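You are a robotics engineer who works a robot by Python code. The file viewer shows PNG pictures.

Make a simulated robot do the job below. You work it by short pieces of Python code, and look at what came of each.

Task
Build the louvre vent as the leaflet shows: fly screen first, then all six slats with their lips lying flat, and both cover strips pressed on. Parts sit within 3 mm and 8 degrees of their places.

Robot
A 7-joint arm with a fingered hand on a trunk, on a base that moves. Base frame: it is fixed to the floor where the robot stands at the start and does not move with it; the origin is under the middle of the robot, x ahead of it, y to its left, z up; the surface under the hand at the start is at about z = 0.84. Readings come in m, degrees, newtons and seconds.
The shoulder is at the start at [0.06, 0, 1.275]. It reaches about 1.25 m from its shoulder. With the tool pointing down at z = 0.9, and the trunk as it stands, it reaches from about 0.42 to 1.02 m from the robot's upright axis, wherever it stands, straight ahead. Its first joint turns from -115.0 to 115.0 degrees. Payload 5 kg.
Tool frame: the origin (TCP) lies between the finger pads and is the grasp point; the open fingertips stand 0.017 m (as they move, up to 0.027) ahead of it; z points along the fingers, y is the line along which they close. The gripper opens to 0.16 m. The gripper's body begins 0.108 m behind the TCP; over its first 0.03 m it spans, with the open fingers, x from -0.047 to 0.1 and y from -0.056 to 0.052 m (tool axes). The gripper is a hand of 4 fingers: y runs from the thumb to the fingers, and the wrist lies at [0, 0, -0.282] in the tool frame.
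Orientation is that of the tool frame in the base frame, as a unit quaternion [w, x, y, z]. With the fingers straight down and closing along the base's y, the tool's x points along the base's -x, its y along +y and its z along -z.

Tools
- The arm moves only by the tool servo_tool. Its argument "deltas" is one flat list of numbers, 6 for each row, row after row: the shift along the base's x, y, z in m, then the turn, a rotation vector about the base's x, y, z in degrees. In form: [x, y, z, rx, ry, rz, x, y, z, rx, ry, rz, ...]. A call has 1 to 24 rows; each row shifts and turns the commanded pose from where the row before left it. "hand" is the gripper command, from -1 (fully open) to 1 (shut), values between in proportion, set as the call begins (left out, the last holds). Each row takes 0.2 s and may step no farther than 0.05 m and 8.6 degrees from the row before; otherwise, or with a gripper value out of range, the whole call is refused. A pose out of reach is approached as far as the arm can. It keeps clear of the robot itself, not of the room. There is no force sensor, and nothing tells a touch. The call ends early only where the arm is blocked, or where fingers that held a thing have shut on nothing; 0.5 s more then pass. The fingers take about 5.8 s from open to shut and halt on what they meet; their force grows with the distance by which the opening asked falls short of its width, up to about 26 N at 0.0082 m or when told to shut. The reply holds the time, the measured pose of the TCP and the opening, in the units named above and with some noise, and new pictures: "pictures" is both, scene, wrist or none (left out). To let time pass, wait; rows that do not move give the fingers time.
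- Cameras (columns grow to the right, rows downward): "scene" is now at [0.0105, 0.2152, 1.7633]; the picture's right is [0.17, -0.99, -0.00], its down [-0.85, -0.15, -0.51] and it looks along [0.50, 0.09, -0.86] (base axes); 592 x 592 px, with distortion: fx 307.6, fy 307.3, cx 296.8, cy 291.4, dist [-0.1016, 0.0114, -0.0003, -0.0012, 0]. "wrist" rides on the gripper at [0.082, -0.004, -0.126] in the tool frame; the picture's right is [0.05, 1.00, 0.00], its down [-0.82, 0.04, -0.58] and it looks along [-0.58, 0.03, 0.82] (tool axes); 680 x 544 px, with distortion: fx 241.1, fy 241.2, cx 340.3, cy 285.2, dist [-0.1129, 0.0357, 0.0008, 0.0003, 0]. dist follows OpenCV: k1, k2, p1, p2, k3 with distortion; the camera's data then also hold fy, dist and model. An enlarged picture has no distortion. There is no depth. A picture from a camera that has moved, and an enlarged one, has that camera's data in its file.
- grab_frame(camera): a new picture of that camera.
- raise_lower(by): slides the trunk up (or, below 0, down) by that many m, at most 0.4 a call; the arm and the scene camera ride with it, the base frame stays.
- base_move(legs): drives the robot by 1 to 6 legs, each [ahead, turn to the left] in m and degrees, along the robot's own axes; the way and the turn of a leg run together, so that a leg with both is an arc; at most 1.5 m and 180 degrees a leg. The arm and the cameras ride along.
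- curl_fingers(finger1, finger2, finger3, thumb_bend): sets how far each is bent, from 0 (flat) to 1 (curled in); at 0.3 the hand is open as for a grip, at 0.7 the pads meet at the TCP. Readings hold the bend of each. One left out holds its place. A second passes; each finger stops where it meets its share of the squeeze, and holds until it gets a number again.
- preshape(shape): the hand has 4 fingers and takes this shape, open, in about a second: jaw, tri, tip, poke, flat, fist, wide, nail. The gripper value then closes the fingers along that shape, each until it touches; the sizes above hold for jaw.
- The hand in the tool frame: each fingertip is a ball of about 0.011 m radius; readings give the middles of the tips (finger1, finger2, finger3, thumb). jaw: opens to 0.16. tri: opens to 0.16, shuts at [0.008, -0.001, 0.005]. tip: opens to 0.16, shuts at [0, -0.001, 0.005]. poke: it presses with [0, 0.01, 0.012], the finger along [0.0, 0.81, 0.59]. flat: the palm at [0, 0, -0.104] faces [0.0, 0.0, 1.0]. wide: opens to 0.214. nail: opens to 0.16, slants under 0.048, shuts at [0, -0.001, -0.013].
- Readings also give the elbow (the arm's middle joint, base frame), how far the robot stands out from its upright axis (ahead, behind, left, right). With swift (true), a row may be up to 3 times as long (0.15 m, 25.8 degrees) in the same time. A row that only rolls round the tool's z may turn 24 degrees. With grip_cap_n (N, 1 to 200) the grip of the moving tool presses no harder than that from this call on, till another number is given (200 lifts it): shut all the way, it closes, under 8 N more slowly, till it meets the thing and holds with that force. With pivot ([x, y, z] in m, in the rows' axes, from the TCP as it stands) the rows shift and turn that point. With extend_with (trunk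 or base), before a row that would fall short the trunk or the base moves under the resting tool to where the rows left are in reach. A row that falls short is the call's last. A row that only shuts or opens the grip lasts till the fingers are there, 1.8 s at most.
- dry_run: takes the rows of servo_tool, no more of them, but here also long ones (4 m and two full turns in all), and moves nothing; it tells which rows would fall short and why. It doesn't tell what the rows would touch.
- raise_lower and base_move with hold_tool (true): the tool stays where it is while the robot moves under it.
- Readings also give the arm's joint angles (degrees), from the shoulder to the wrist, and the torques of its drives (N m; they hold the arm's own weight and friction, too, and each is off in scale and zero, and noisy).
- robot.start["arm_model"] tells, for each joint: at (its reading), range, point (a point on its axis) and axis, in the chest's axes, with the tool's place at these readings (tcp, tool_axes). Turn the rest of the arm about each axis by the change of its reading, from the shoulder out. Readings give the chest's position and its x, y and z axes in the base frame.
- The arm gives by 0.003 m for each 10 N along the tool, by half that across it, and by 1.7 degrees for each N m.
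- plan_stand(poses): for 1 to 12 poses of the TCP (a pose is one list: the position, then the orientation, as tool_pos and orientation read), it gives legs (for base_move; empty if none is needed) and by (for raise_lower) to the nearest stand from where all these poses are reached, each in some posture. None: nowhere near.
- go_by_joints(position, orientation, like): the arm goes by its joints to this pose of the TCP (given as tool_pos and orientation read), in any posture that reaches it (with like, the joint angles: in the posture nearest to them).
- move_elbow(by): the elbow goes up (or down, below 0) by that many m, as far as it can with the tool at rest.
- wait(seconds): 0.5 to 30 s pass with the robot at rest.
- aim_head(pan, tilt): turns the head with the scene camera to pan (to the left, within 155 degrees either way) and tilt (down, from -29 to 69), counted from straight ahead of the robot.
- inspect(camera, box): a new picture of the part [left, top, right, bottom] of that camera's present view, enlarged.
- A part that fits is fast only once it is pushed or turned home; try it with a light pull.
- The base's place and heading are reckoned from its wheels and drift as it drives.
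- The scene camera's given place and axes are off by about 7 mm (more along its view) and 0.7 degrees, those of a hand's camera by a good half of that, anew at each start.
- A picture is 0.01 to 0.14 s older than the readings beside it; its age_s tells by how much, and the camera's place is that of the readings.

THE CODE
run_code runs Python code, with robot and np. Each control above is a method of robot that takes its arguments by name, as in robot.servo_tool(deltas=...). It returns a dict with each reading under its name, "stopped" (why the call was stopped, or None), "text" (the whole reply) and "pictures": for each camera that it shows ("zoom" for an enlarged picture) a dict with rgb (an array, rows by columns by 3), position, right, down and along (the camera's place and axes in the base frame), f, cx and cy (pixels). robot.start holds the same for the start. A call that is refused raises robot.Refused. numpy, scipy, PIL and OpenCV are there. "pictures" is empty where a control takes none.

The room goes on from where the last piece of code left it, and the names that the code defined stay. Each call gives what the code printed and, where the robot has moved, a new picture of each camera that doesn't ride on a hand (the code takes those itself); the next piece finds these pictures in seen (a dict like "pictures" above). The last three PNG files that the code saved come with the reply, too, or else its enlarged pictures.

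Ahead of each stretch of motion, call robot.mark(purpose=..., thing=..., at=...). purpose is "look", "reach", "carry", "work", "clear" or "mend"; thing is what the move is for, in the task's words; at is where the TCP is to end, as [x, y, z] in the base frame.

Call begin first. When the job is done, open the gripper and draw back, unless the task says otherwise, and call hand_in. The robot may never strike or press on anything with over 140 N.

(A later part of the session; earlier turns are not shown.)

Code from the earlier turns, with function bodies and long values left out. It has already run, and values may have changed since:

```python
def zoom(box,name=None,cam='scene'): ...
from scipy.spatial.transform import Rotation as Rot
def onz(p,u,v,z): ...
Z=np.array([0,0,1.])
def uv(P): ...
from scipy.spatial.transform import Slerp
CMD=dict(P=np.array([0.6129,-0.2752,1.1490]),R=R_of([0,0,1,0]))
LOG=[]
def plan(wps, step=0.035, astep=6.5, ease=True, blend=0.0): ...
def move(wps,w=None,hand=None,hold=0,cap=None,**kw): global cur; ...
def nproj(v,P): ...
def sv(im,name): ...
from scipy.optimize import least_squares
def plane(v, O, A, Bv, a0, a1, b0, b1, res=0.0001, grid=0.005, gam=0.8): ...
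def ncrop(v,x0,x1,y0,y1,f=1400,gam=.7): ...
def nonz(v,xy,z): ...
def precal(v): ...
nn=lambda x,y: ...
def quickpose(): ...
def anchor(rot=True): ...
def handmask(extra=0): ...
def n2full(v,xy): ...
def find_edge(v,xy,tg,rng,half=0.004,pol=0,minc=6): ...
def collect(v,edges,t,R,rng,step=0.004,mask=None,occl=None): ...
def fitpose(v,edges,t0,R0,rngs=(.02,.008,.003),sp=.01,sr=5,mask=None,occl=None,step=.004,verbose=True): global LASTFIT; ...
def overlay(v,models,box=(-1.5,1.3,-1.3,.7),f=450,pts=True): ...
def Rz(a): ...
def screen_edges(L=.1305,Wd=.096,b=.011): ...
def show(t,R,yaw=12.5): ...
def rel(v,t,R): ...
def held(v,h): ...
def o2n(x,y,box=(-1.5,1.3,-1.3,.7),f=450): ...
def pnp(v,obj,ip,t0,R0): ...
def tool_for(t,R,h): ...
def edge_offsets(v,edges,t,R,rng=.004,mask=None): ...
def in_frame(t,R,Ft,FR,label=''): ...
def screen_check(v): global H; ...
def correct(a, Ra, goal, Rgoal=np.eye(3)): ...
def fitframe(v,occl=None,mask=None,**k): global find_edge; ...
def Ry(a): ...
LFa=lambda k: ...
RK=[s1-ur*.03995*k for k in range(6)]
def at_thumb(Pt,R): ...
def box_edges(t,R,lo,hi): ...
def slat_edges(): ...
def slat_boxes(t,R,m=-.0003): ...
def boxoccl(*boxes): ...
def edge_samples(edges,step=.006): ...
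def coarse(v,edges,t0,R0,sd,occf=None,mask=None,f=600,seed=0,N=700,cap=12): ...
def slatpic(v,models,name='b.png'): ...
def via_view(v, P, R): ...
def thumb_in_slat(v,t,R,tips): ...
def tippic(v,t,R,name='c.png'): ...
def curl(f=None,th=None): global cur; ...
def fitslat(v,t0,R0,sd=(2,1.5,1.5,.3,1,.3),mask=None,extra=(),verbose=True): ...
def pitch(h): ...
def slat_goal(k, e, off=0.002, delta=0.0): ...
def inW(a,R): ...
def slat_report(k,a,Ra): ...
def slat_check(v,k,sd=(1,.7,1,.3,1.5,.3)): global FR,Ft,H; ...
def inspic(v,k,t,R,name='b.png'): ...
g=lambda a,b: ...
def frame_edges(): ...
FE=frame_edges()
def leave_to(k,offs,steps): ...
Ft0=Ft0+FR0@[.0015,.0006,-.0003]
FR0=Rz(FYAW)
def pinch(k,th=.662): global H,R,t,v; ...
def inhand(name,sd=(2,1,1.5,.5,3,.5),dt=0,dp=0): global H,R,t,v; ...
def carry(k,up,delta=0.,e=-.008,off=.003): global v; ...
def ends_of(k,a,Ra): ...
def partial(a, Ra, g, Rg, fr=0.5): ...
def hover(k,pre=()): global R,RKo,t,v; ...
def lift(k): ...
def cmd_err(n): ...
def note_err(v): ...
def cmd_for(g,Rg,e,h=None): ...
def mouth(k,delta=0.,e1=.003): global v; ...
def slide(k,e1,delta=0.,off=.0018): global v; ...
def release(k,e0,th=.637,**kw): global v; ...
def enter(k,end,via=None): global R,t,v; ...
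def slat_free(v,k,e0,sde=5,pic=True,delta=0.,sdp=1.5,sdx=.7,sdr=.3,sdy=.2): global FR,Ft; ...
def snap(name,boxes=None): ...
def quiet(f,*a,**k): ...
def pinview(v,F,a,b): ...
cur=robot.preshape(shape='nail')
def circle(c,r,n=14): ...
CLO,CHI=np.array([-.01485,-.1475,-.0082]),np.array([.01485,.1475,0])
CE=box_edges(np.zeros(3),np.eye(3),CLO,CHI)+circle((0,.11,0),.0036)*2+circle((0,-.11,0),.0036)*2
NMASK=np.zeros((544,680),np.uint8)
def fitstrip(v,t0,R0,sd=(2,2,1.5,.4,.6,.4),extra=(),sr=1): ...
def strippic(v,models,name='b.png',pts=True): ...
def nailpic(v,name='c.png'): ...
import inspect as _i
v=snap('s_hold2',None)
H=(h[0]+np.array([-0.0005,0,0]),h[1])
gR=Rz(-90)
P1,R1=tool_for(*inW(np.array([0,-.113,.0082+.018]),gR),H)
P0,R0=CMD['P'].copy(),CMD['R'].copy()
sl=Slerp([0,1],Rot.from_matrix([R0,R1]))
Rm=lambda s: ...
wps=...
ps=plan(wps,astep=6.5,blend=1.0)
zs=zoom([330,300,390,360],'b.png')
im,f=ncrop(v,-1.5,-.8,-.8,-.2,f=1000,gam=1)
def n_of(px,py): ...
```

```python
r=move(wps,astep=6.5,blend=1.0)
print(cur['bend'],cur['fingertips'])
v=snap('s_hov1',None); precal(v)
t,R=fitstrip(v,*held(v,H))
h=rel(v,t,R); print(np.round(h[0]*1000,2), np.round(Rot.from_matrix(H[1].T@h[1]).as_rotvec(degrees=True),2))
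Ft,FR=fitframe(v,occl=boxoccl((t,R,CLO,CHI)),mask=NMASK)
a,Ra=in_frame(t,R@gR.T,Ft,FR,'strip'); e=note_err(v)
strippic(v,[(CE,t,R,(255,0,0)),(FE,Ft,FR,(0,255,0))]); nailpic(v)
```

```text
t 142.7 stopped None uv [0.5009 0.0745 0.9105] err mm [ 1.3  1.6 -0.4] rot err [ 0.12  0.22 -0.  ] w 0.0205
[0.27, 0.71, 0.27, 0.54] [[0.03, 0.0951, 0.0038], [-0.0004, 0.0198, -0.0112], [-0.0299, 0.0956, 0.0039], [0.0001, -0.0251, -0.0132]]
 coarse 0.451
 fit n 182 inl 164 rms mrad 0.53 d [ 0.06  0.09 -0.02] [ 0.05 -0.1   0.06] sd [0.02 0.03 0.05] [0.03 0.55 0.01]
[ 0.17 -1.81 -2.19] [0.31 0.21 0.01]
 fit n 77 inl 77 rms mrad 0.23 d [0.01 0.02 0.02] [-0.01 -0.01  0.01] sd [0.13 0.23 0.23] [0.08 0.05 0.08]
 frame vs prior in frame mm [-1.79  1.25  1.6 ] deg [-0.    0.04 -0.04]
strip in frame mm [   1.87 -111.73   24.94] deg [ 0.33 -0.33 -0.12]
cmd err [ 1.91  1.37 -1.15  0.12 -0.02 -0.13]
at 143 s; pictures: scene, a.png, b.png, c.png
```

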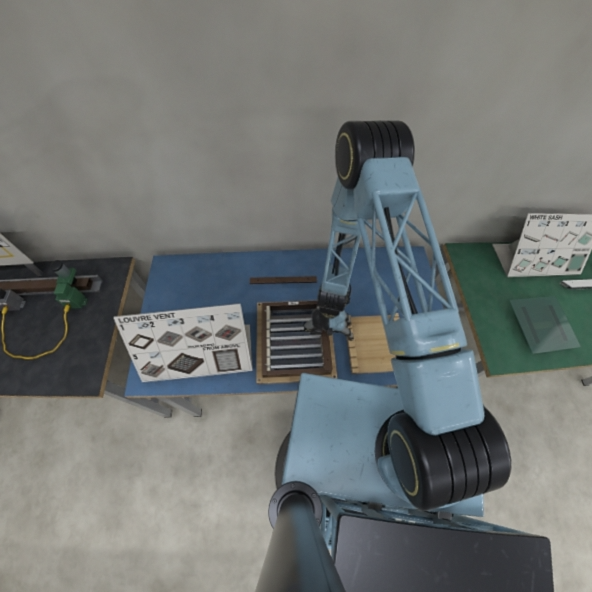

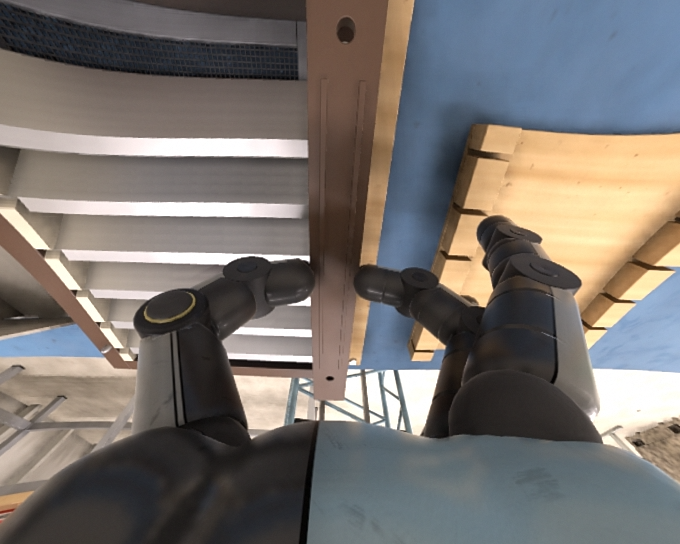

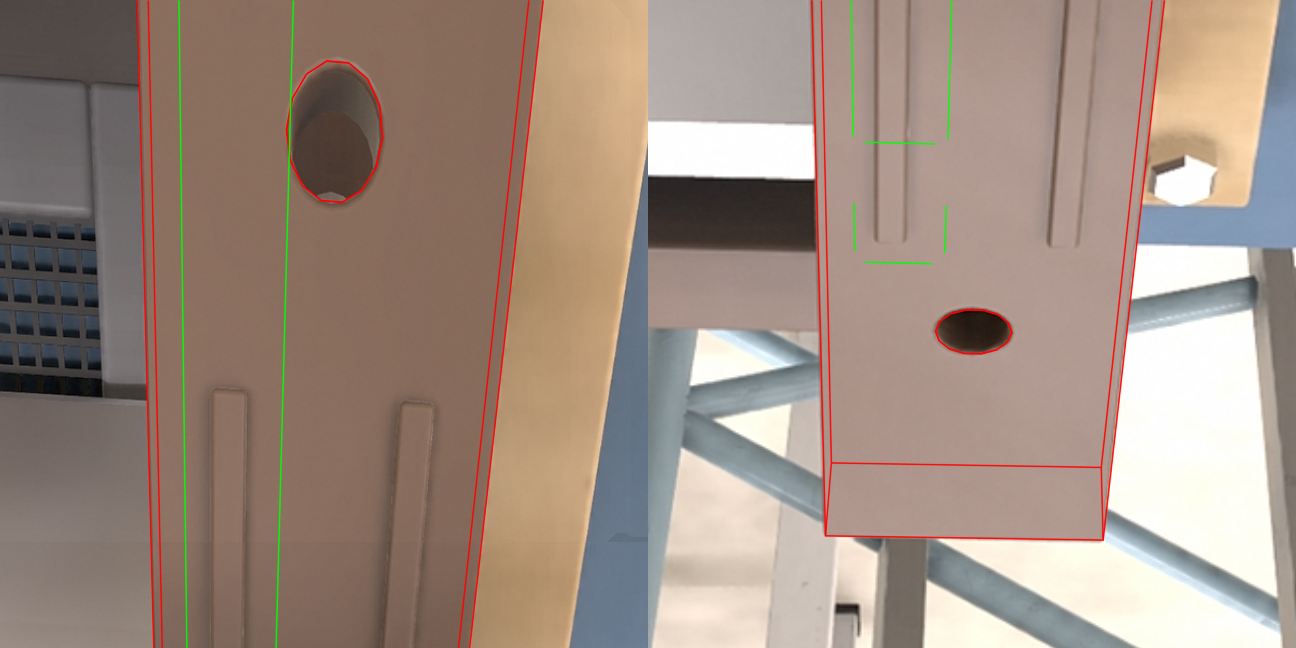

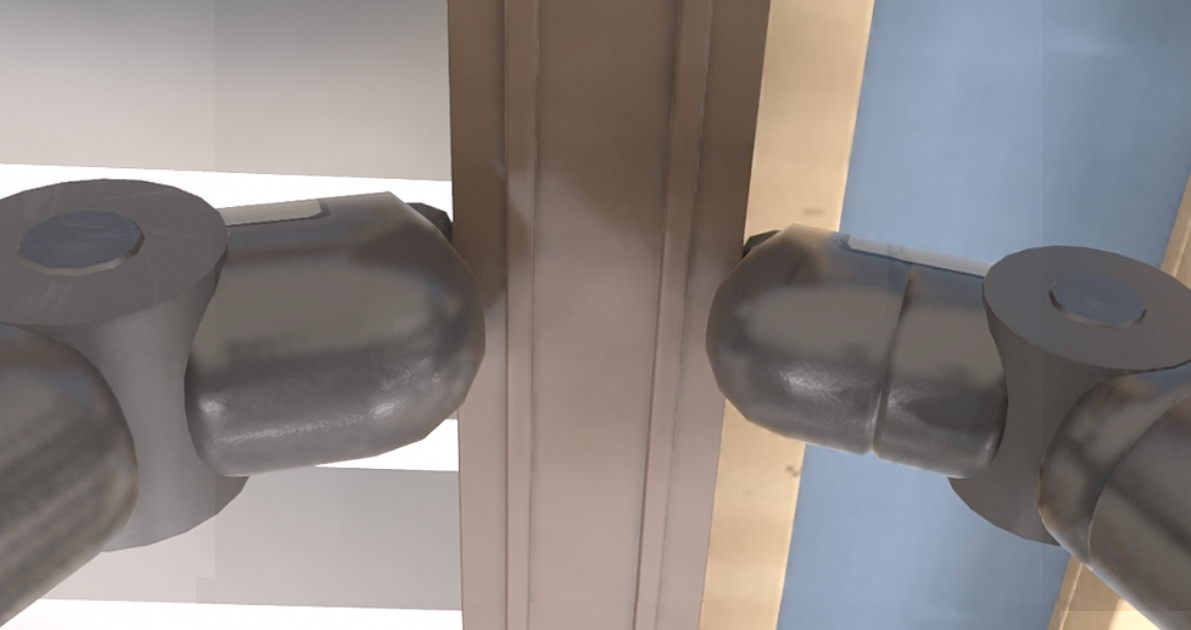

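```python
def holepic(v,t,R,side,name='b.png',end=1):
    pin=circle((.11*end,.113*side,.0077),.00165)
    pin2=circle((.11*end,.113*side,.0055),.003)+circle((.11*end,.113*side,0),.003)
    c=nproj(v,t+R@np.array([0,.11,-.004])); hw=.11
    hole=circle((0,.11,0),.0036)+circle((0,.11,-.0082),.0032)
    a=overlay(v,[],box=(c[0]-hw,c[0]+hw,c[1]-hw,c[1]+hw),f=2900,pts=False)
    b=overlay(v,[(hole,t,R,(255,0,0)),(pin,Ft,FR,(0,255,0)),(pin2,Ft,FR,(0,150,255))],box=(c[0]-hw,c[0]+hw,c[1]-hw,c[1]+hw),f=2900,pts=False)
    sv(np.hstack([a,b]),name)
holepic(v,t,R,-1)
zoom([325,10,365,50],'c.png','wrist')
```

```text
at 143 s; pictures: b.png, c.png
```

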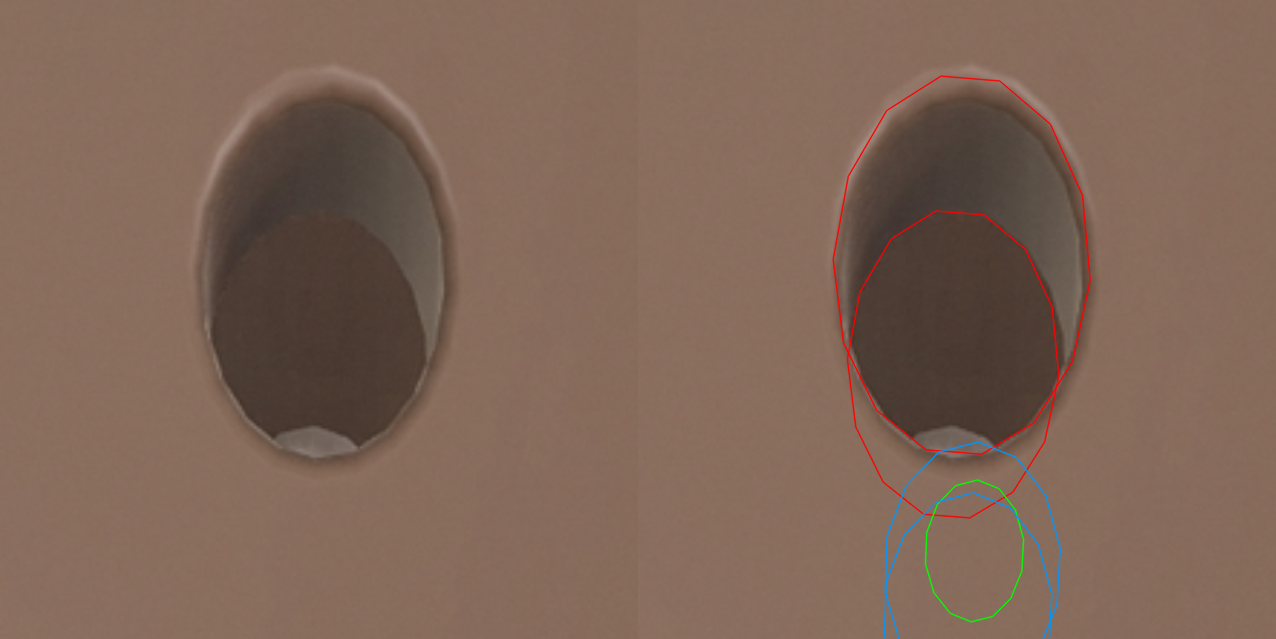

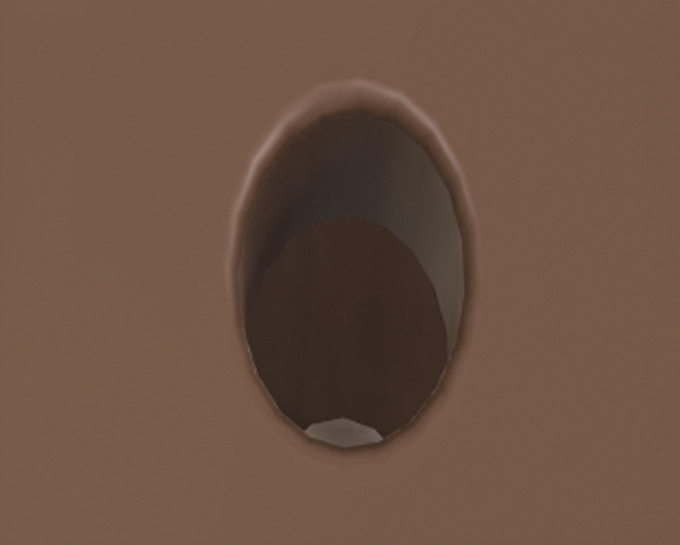

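```python
H=h
Pc,Rc=correct(a,Ra,[.00035,-.1122,.0175],Rot.from_rotvec([.33,0,0],degrees=True).as_matrix())
print(np.round(FR0.T@(Pc-CMD['P'])*1000,2))
r=move([(Pc,Rc,.003)])
v=snap('s_hov2',None); precal(v)
t,R=fitstrip(v,*held(v,H))
h=rel(v,t,R); print(np.round(h[0]*1000,2), np.round(Rot.from_matrix(H[1].T@h[1]).as_rotvec(degrees=True),2))
Ft,FR=fitframe(v,occl=boxoccl((t,R,CLO,CHI)),mask=NMASK)
a,Ra=in_frame(t,R@gR.T,Ft,FR,'strip'); e=note_err(v)
holepic(v,t,R,-1)
sv(overlay(v,[(CE,t,R,(255,0,0)),(FE,Ft,FR,(0,255,0))]),'c.png')
```

```text
[-1.52 -0.47 -7.43]
t 144.0 stopped None uv [0.4991 0.074  0.9033] err mm [ 1.   1.6 -0.2] rot err [ 0.13 -0.11 -0.12] w 0.0205
 coarse 0.432
 fit n 154 inl 152 rms mrad 0.39 d [0.02 1.64 0.28] [-0.35 -0.5   0.03] sd [0.01 0.2  0.07] [0.04 0.32 0.01]
[ 1.64 -1.85 -2.58] [-0.23 -0.52 -0.01]
 fit n 81 inl 81 rms mrad 0.2 d [ 0.1   0.13 -0.  ] [-0.03  0.02  0.07] sd [0.14 0.35 0.31] [0.09 0.07 0.11]
 frame vs prior in frame mm [-1.34  1.04  1.06] deg [-0.02  0.14  0.05]
strip in frame mm [   2.66 -111.37   17.63] deg [-0.11 -0.12 -0.17]
cmd err [ 2.76  2.18 -1.42  0.2  -0.37 -0.29]
at 144 s; pictures: scene, a.png, b.png, c.png
```

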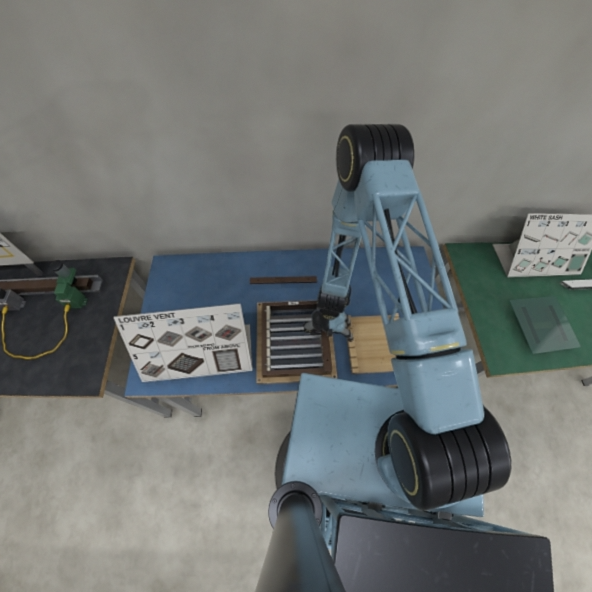

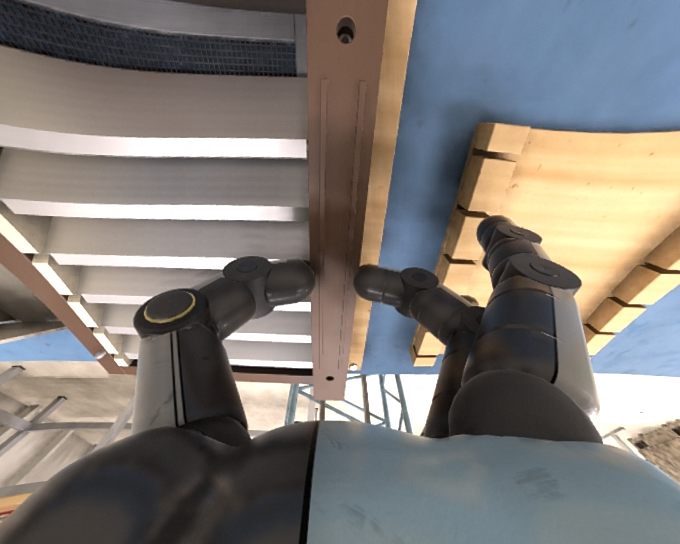

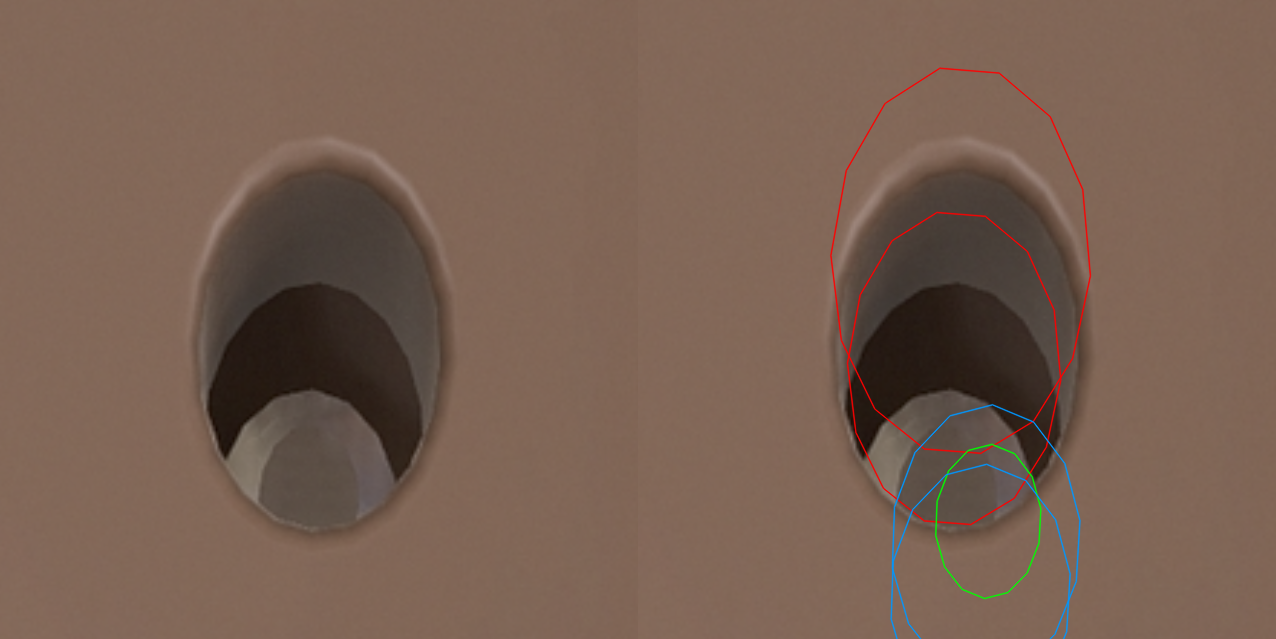

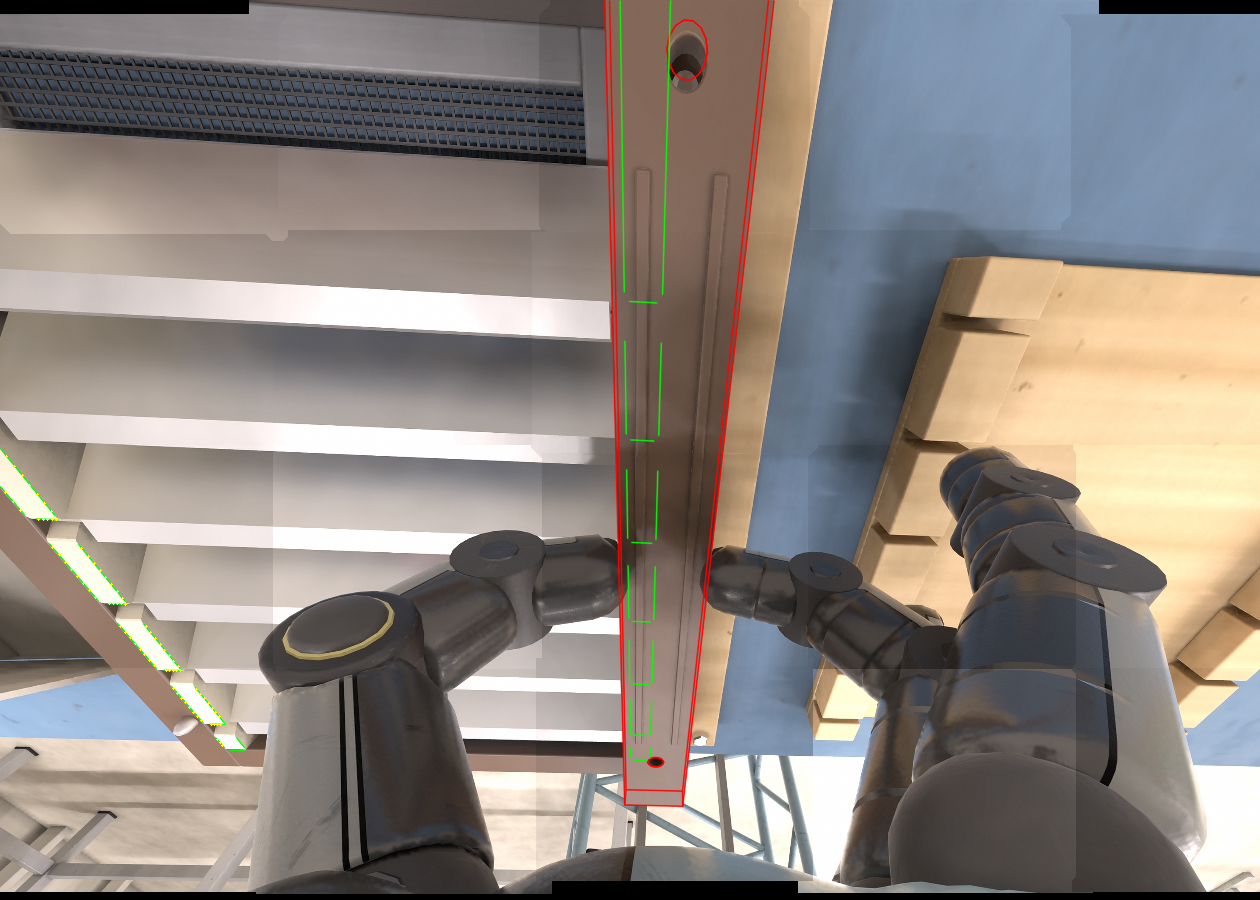

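```python
c_=nproj(v,t+R@np.array([0,.11,-.004]))
def hp2n(px,py,c=None): 
    c=c_ if c is None else c
    return np.array([c[0]-.11+px/2900,c[1]-.11+py/2900])
def frame_with_pin(v,ob,pins,t0,R0):
    q=np.array([o[0] for o in ob]);m=np.array([o[1] for o in ob]);n=np.array([o[2] for o in ob])
    def res(x):
        R_=R0@Rot.from_rotvec(x[3:]).as_matrix(); t_=t0+R0@x[:3]
        return np.r_[((nproj(v,t_+q@R_.T)-m)*n).sum(1)/.002,np.concatenate([(nproj(v,t_+R_@np.array(p))-xy)/.001 for p,xy in pins]),x[:3]/.003,x[3:]/np.radians(.3)]
    s=least_squares(res,np.zeros(6),x_scale=.001); x=s.x
    print(' d',np.round(x[:3]*1000,2),np.round(np.degrees(x[3:]),2),'rms',np.round(np.std(s.fun[:len(q)])*2,2),'pin',np.round(s.fun[len(q):-6],2))
    return t0+R0@x[:3],R0@Rot.from_rotvec(x[3:]).as_matrix()
obF=LASTFIT[0]
Ft,FR=frame_with_pin(v,obF,[((.11,-.113,.0077),hp2n(310,500))],Ft0,FR0)
t,R=held(v,H)
a,Ra=in_frame(t,R@gR.T,Ft,FR,'strip')
for s_ in (1,-1): print('hole',s_,np.round(FR.T@(t+R@np.array([0,.11*s_,-.0082])-Ft)*1000,2))
im=plane(v,Ft+FR@np.array([0,0,-.003]),-FR[:,1],-FR[:,0],-.14,.18,-.13,.17,.0003)
im=im[0] if isinstance(im,tuple) else im
print(im.shape); sv(im,'b.png')
holepic(v,t,R,-1,'c.png')
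```

```text
d [-1.23  1.86  0.51] [-0.01  0.29  0.29] rms 0.19 pin [0.08 0.04]
strip in frame mm [   0.56 -112.22   17.81] deg [ 0.4  -0.51 -0.39]
hole 1 [ 110.63 -112.91   10.58]
hole -1 [-109.36 -111.41    8.64]
(1001, 1067, 3)
at 144 s; pictures: b.png, c.png
```

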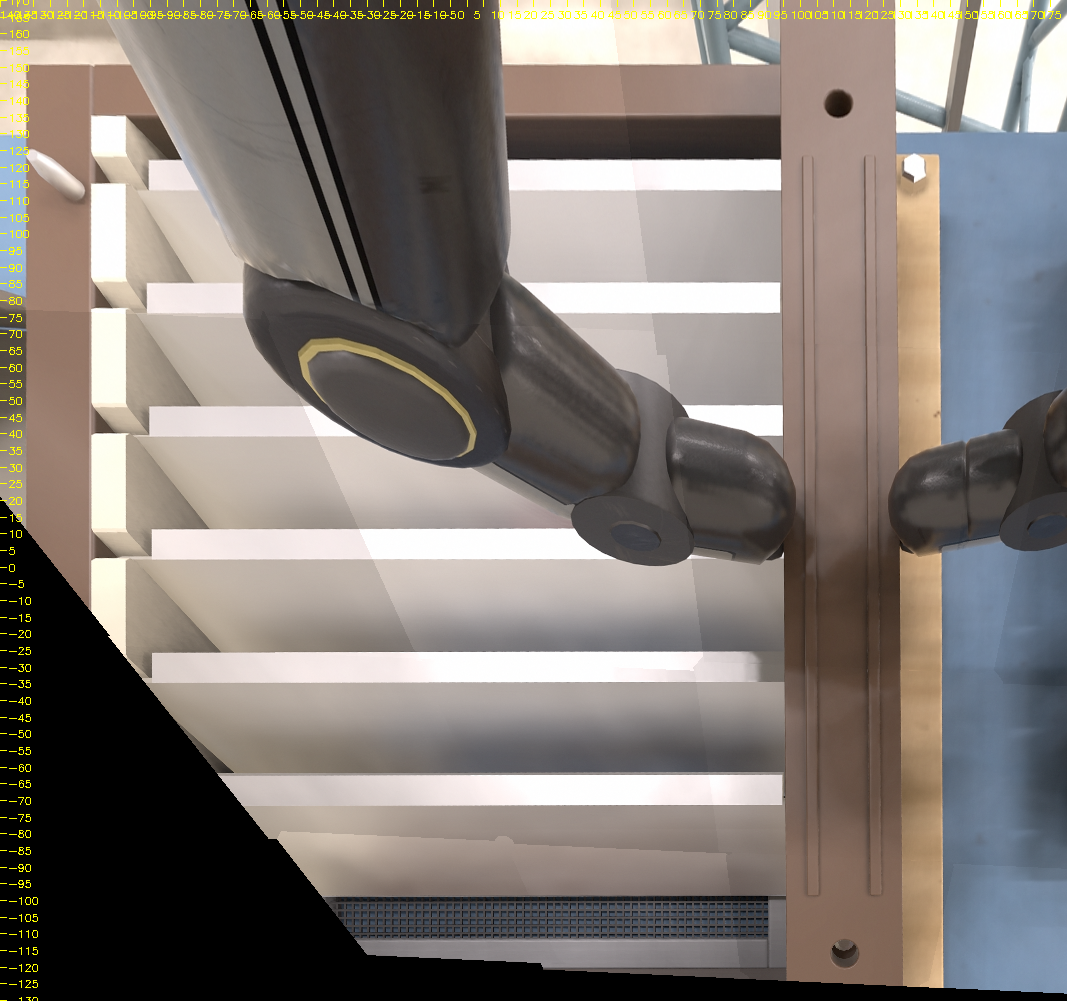

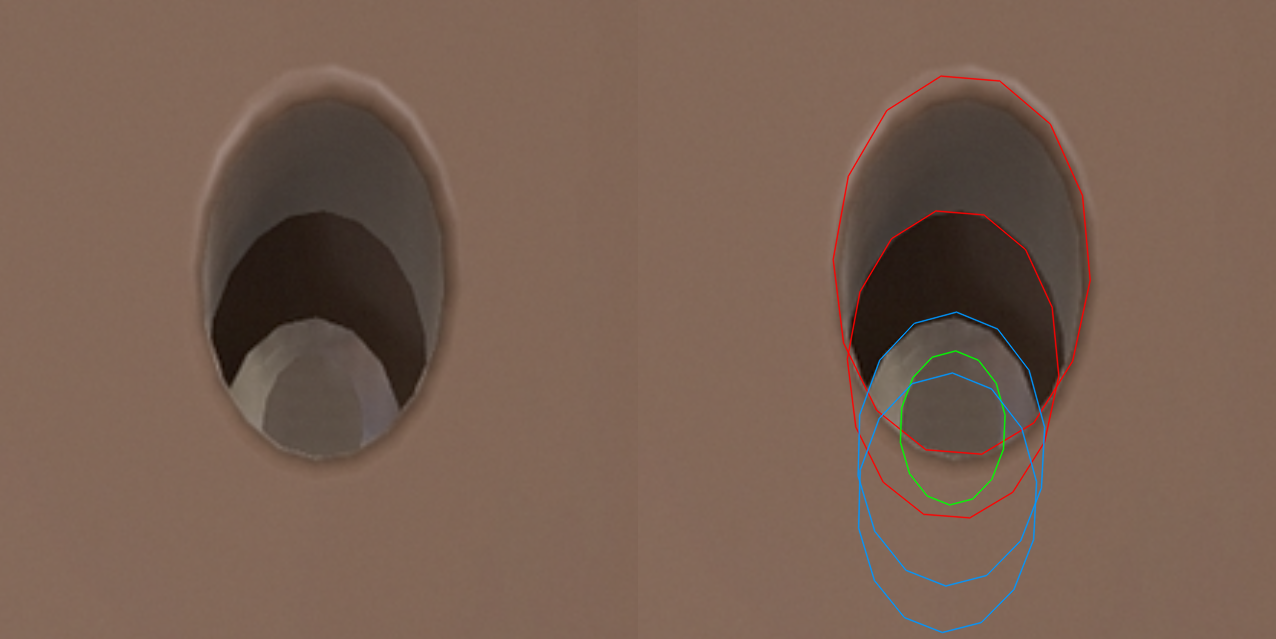

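```python
Rg=Rot.from_rotvec([.33,-.12,-.07],degrees=True).as_matrix()
Pa,Rc=correct(a,Ra,[0,-.11285,.0168],Rg)
Pb,_=correct(a,Ra,[0,-.11285,.0112],Rg)
print(np.round(FR0.T@(Pa-CMD['P'])*1000,2))
r=move([(Pa,Rc,.001),(Pb,Rc,.0015)],ease=False)
def strip_fit2(v,t0,R0,sr=1):
    occf=lambda t,R:boxoccl((t,R,CLO+.0003,CHI-.0003),(t,R,(-.0155,-.148,-.0012),(.0155,.148,-.0008)))
    return fitpose(v,CE,t0,R0,rngs=(.012,.006,.003),sp=.001,sr=sr,mask=NMASK,occl=occf(t0,R0),step=.004)
def check_strip(name,side=-1,coarse_=False):
    global v,t,R,Ft,FR,a,Ra,h
    v=snap(name,None); precal(v)
    t,R=fitstrip(v,*held(v,H),sd=(1,1,2,1,.6,.4)) if coarse_ else strip_fit2(v,*held(v,H))
    h=rel(v,t,R); print('in hand',np.round(h[0]*1000,2), np.round(Rot.from_matrix(H[1].T@h[1]).as_rotvec(degrees=True),2))
    Ft,FR=fitframe(v,occl=boxoccl((t,R,CLO,CHI)),mask=NMASK)
    a,Ra=in_frame(t,R@gR.T,Ft,FR,'strip'); note_err(v)
    holepic(v,t,R,side)
    sv(overlay(v,[(CE,t,R,(255,0,0)),(FE,Ft,FR,(0,255,0))]),'c.png')
check_strip('s_on1'); print(cur['fingertips'],cur['joint_torques'] if 'joint_torques' in cur else cur.keys())
```

```text
[-0.56 -0.64 -0.99]
t 145.5 stopped None uv [0.4985 0.0733 0.8975] err mm [1.  1.6 0.6] rot err [ 0.24 -0.15  0.02] w 0.0197
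 fit n 177 inl 161 rms mrad 0.55 d [-0.5   0.01 -0.22] [ 0.17 -0.01 -0.07] sd [0.02 0.03 0.05] [0.03 0.5  0.01]
in hand [ 0.18 -2.31 -1.98] [ 0.17 -0.01 -0.07]
 fit n 79 inl 76 rms mrad 0.2 d [0.11 0.1  0.1 ] [-0.07  0.02  0.07] sd [0.13 0.36 0.34] [0.12 0.07 0.11]
 frame vs prior in frame mm [-3.17  0.23  1.42] deg [-0.07  0.06  0.06]
strip in frame mm [   0.8  -111.29   11.2 ] deg [0.4  0.07 0.35]
cmd err [ 2.9   2.43 -0.65  0.27 -0.17 -0.03]
[[0.03, 0.0951, 0.0038], [-0.0004, 0.0198, -0.0112], [-0.0301, 0.0938, 0.0052], [0.0001, -0.0251, -0.0132]] dict_keys(['stopped', 'text', 't', 'tool_pos', 'orientation', 'width', 'shape', 'bend', 'fingertips', 'joint angles', 'joint torques', 'elbow', "joints allow a turn about the tool's z of", 'trunk travel left (down, up)', 'robot x, y, heading', 'stands out', 'chest position', 'chest axes', 'head pan, tilt', 'pictures'])
at 146 s; pictures: scene, a.png, b.png, c.png
```

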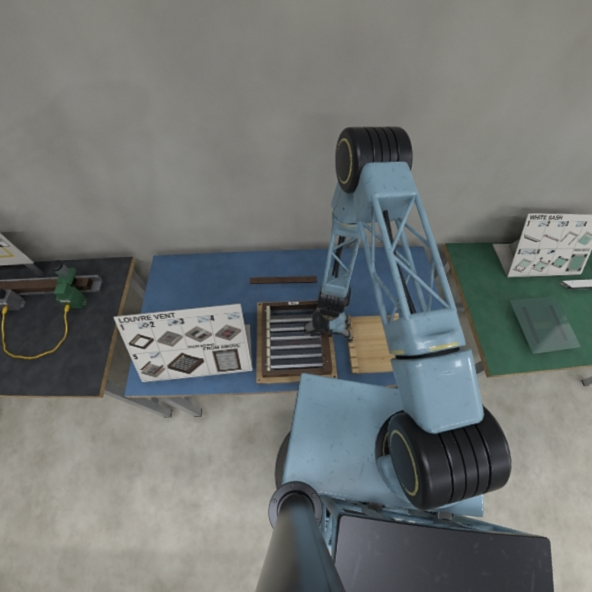

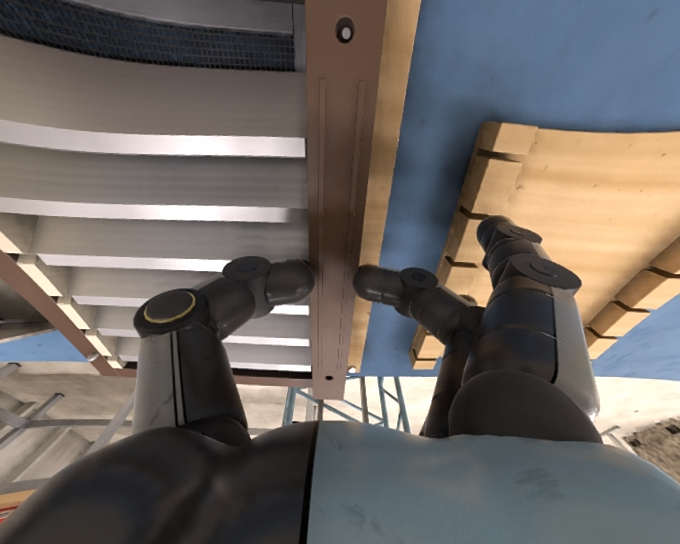

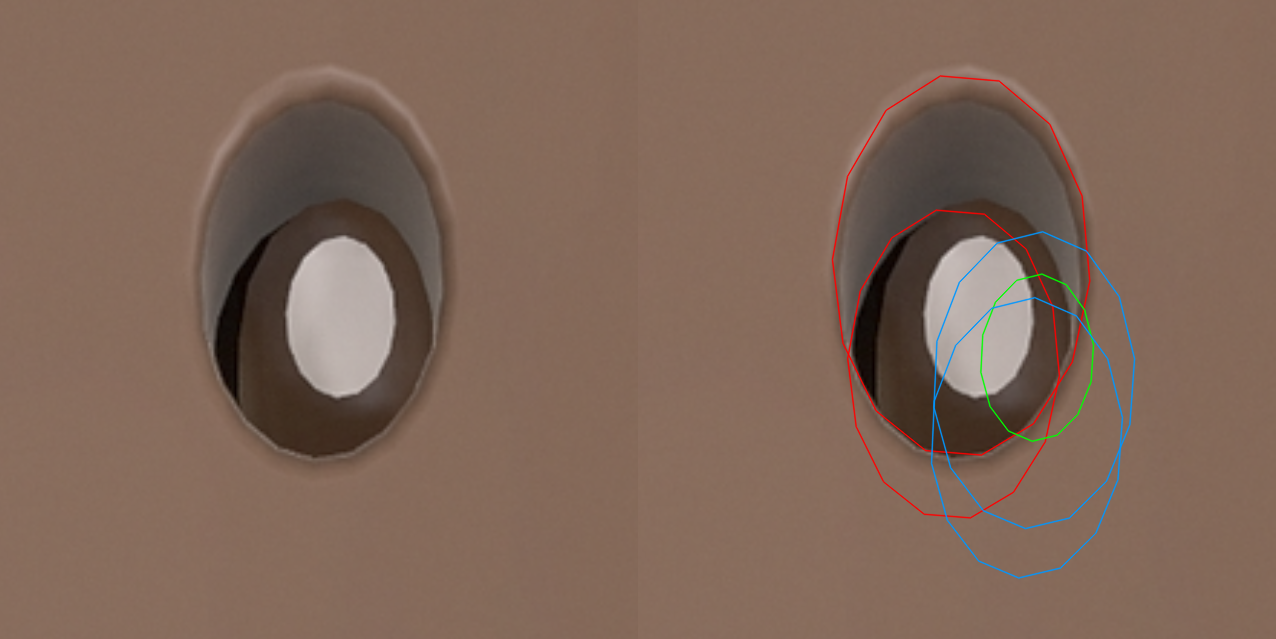

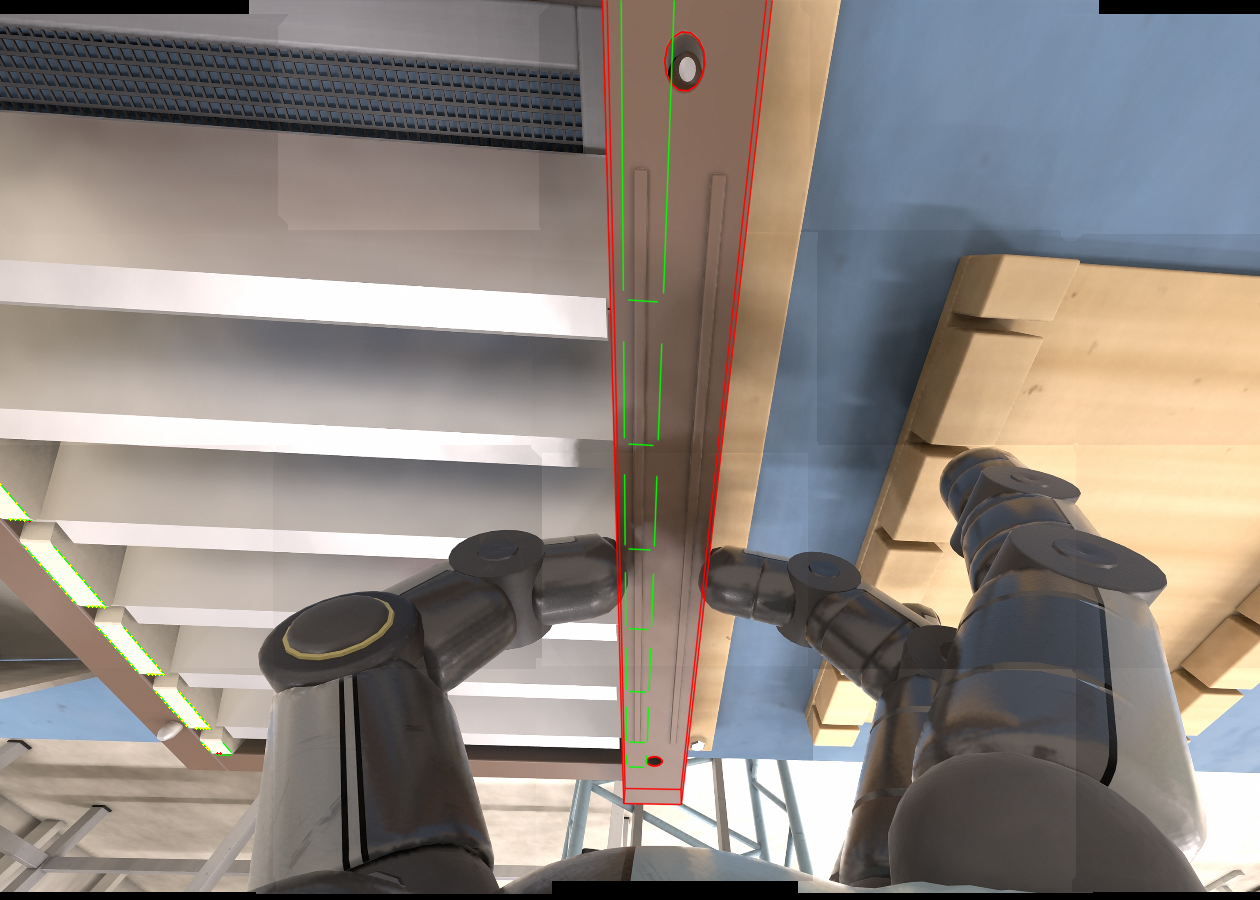

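```python
for c,r_ in LOG[-3:]: print(r_['joint torques'],r_['joint angles'])
robot.mark(purpose='work',thing='cover strip',at=[float(x) for x in CMD['P']-Z*.005])
Rg2=Rz(-.12)@CMD['R']
r=move([(CMD['P']-Z*.005-FR0[:,1]*.0001,Rg2,.0017)],ease=False,hold=1)
print(cur['joint torques'],cur['fingertips'])
check_strip('s_on2',coarse_=True)
```

```text
[0.63, -40.63, -0.4, 0.05, 0.19, -0.08, -0.34] [-19.7, 67.8, 4.2, 121.3, 25.7, -10.2, 73.3]
[0.29, -40.53, -0.55, 0.65, -0.07, 0.02, -0.38] [-19.5, 68.7, 4.4, 120.8, 25.6, -10.6, 73.2]
[0.73, -42.01, 1.17, 0.42, -0.03, 0.02, -0.32] [-19.5, 69.5, 4.2, 120.1, 25.4, -10.1, 72.8]
t 146.4 stopped None uv [0.4987 0.073  0.8952] err mm [1.2 1.3 3.3] rot err [ 0.34 -0.27  0.14] w 0.0208
[0.51, -35.43, -0.06, 1.96, 0.16, 0.7, -0.45] [[0.03, 0.0951, 0.0038], [0.0002, 0.0201, -0.0117], [-0.0301, 0.0938, 0.0052], [0.0001, -0.0251, -0.0132]]
 coarse 0.43
 fit n 182 inl 171 rms mrad 0.56 d [0.03 0.04 0.04] [ 0.01 -0.92  0.04] sd [0.02 0.03 0.04] [0.03 0.36 0.01]
in hand [ 0.19 -2.14 -2.35] [ 0.28 -0.86 -0.05]
 fit n 80 inl 76 rms mrad 0.24 d [ 0.12 -0.06  0.06] [-0.    0.    0.05] sd [0.12 0.32 0.26] [0.08 0.06 0.09]
 frame vs prior in frame mm [-1.53  0.17  2.37] deg [0.   0.01 0.04]
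strip in frame mm [   1.02 -111.45    8.14] deg [-0.34 -0.08  0.38]
cmd err [ 3.12  2.54  0.91  0.39 -0.21  0.1 ]
at 146 s; pictures: scene, a.png, b.png, c.png
```

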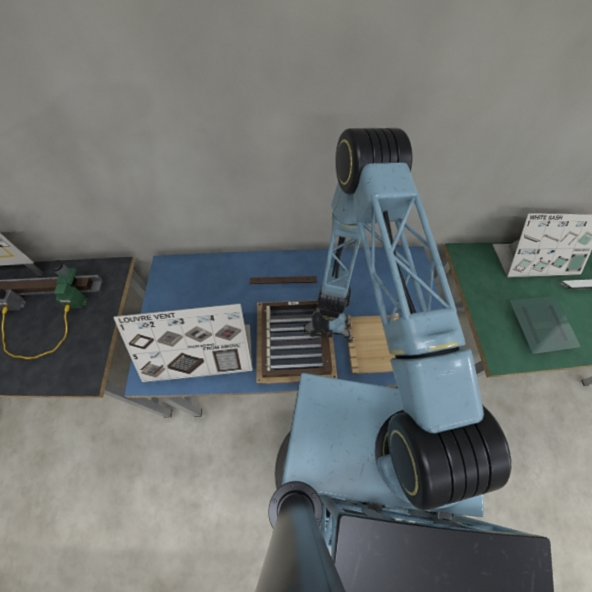

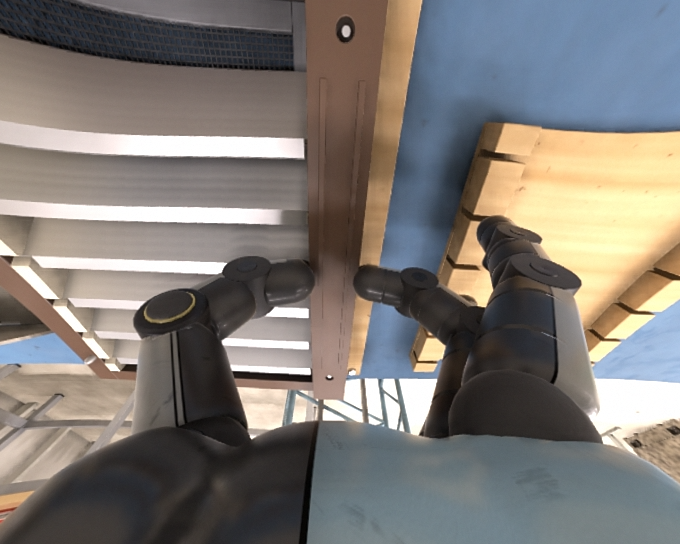

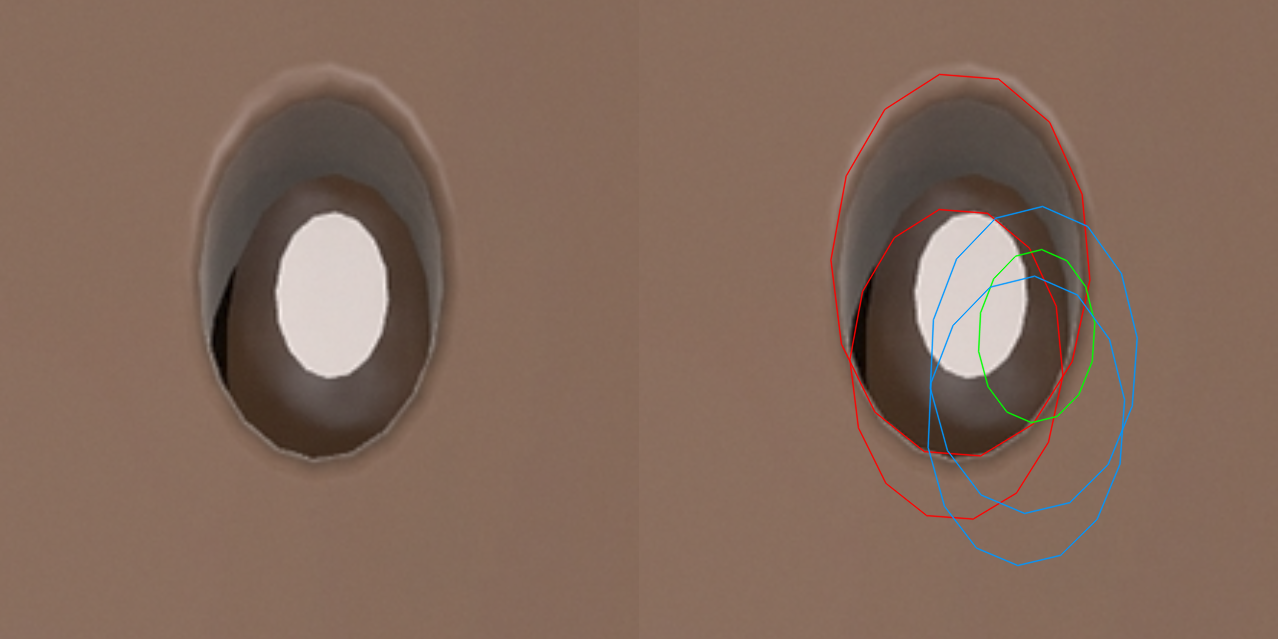

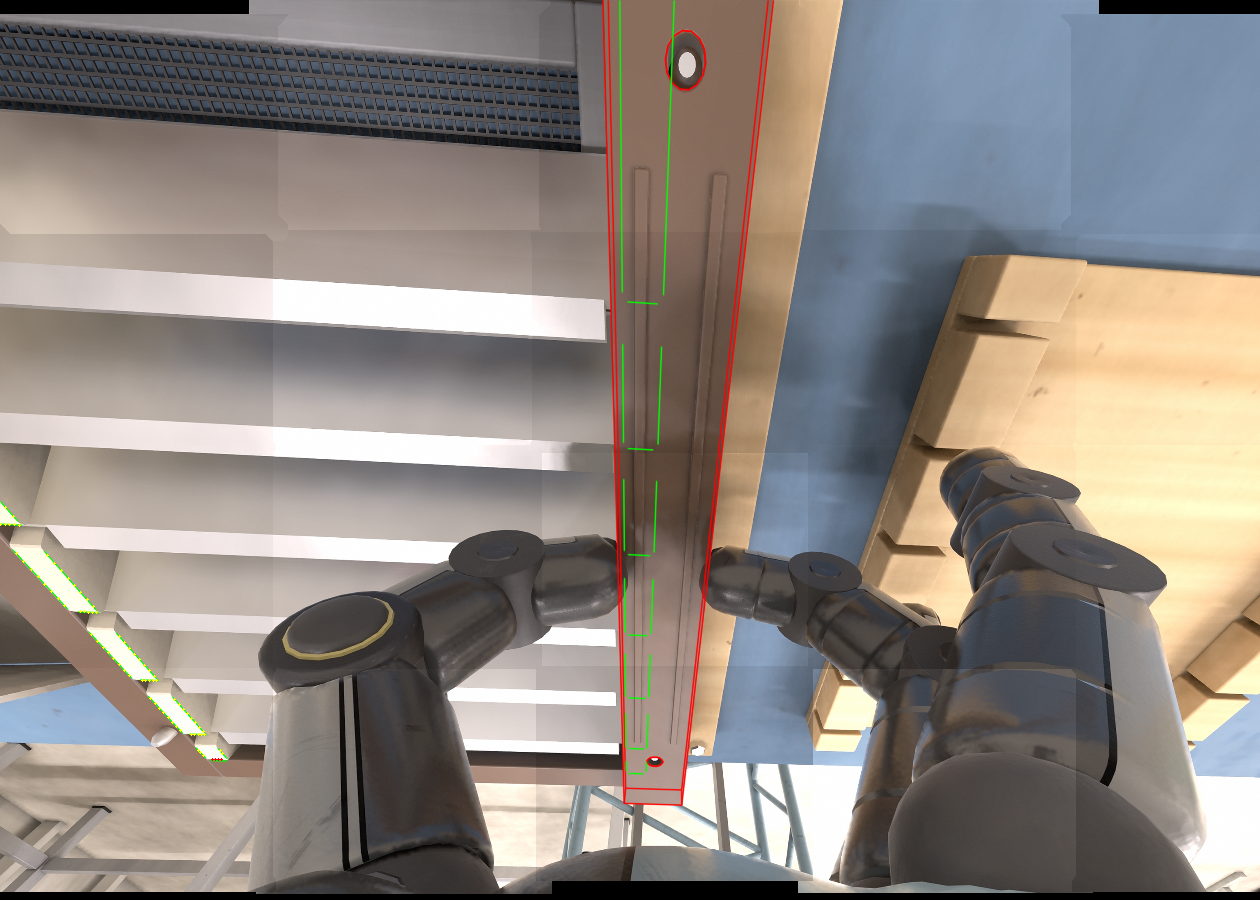

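```python
def tipdepth(v,t,R,y,name='b.png'):
    im=plane(v,t+R@np.array([0,y,0]),R[:,0],R[:,1],-.008,.008,-.008,.008,.00002)
    im=im[0] if isinstance(im,tuple) else im
    return im
sv(np.hstack([tipdepth(v,t,R,-.11),tipdepth(v,t,R,.11)]),'b.png')
zs=zoom([305,345,345,385],'c.png')
```

```text
at 146 s; pictures: b.png, c.png
```

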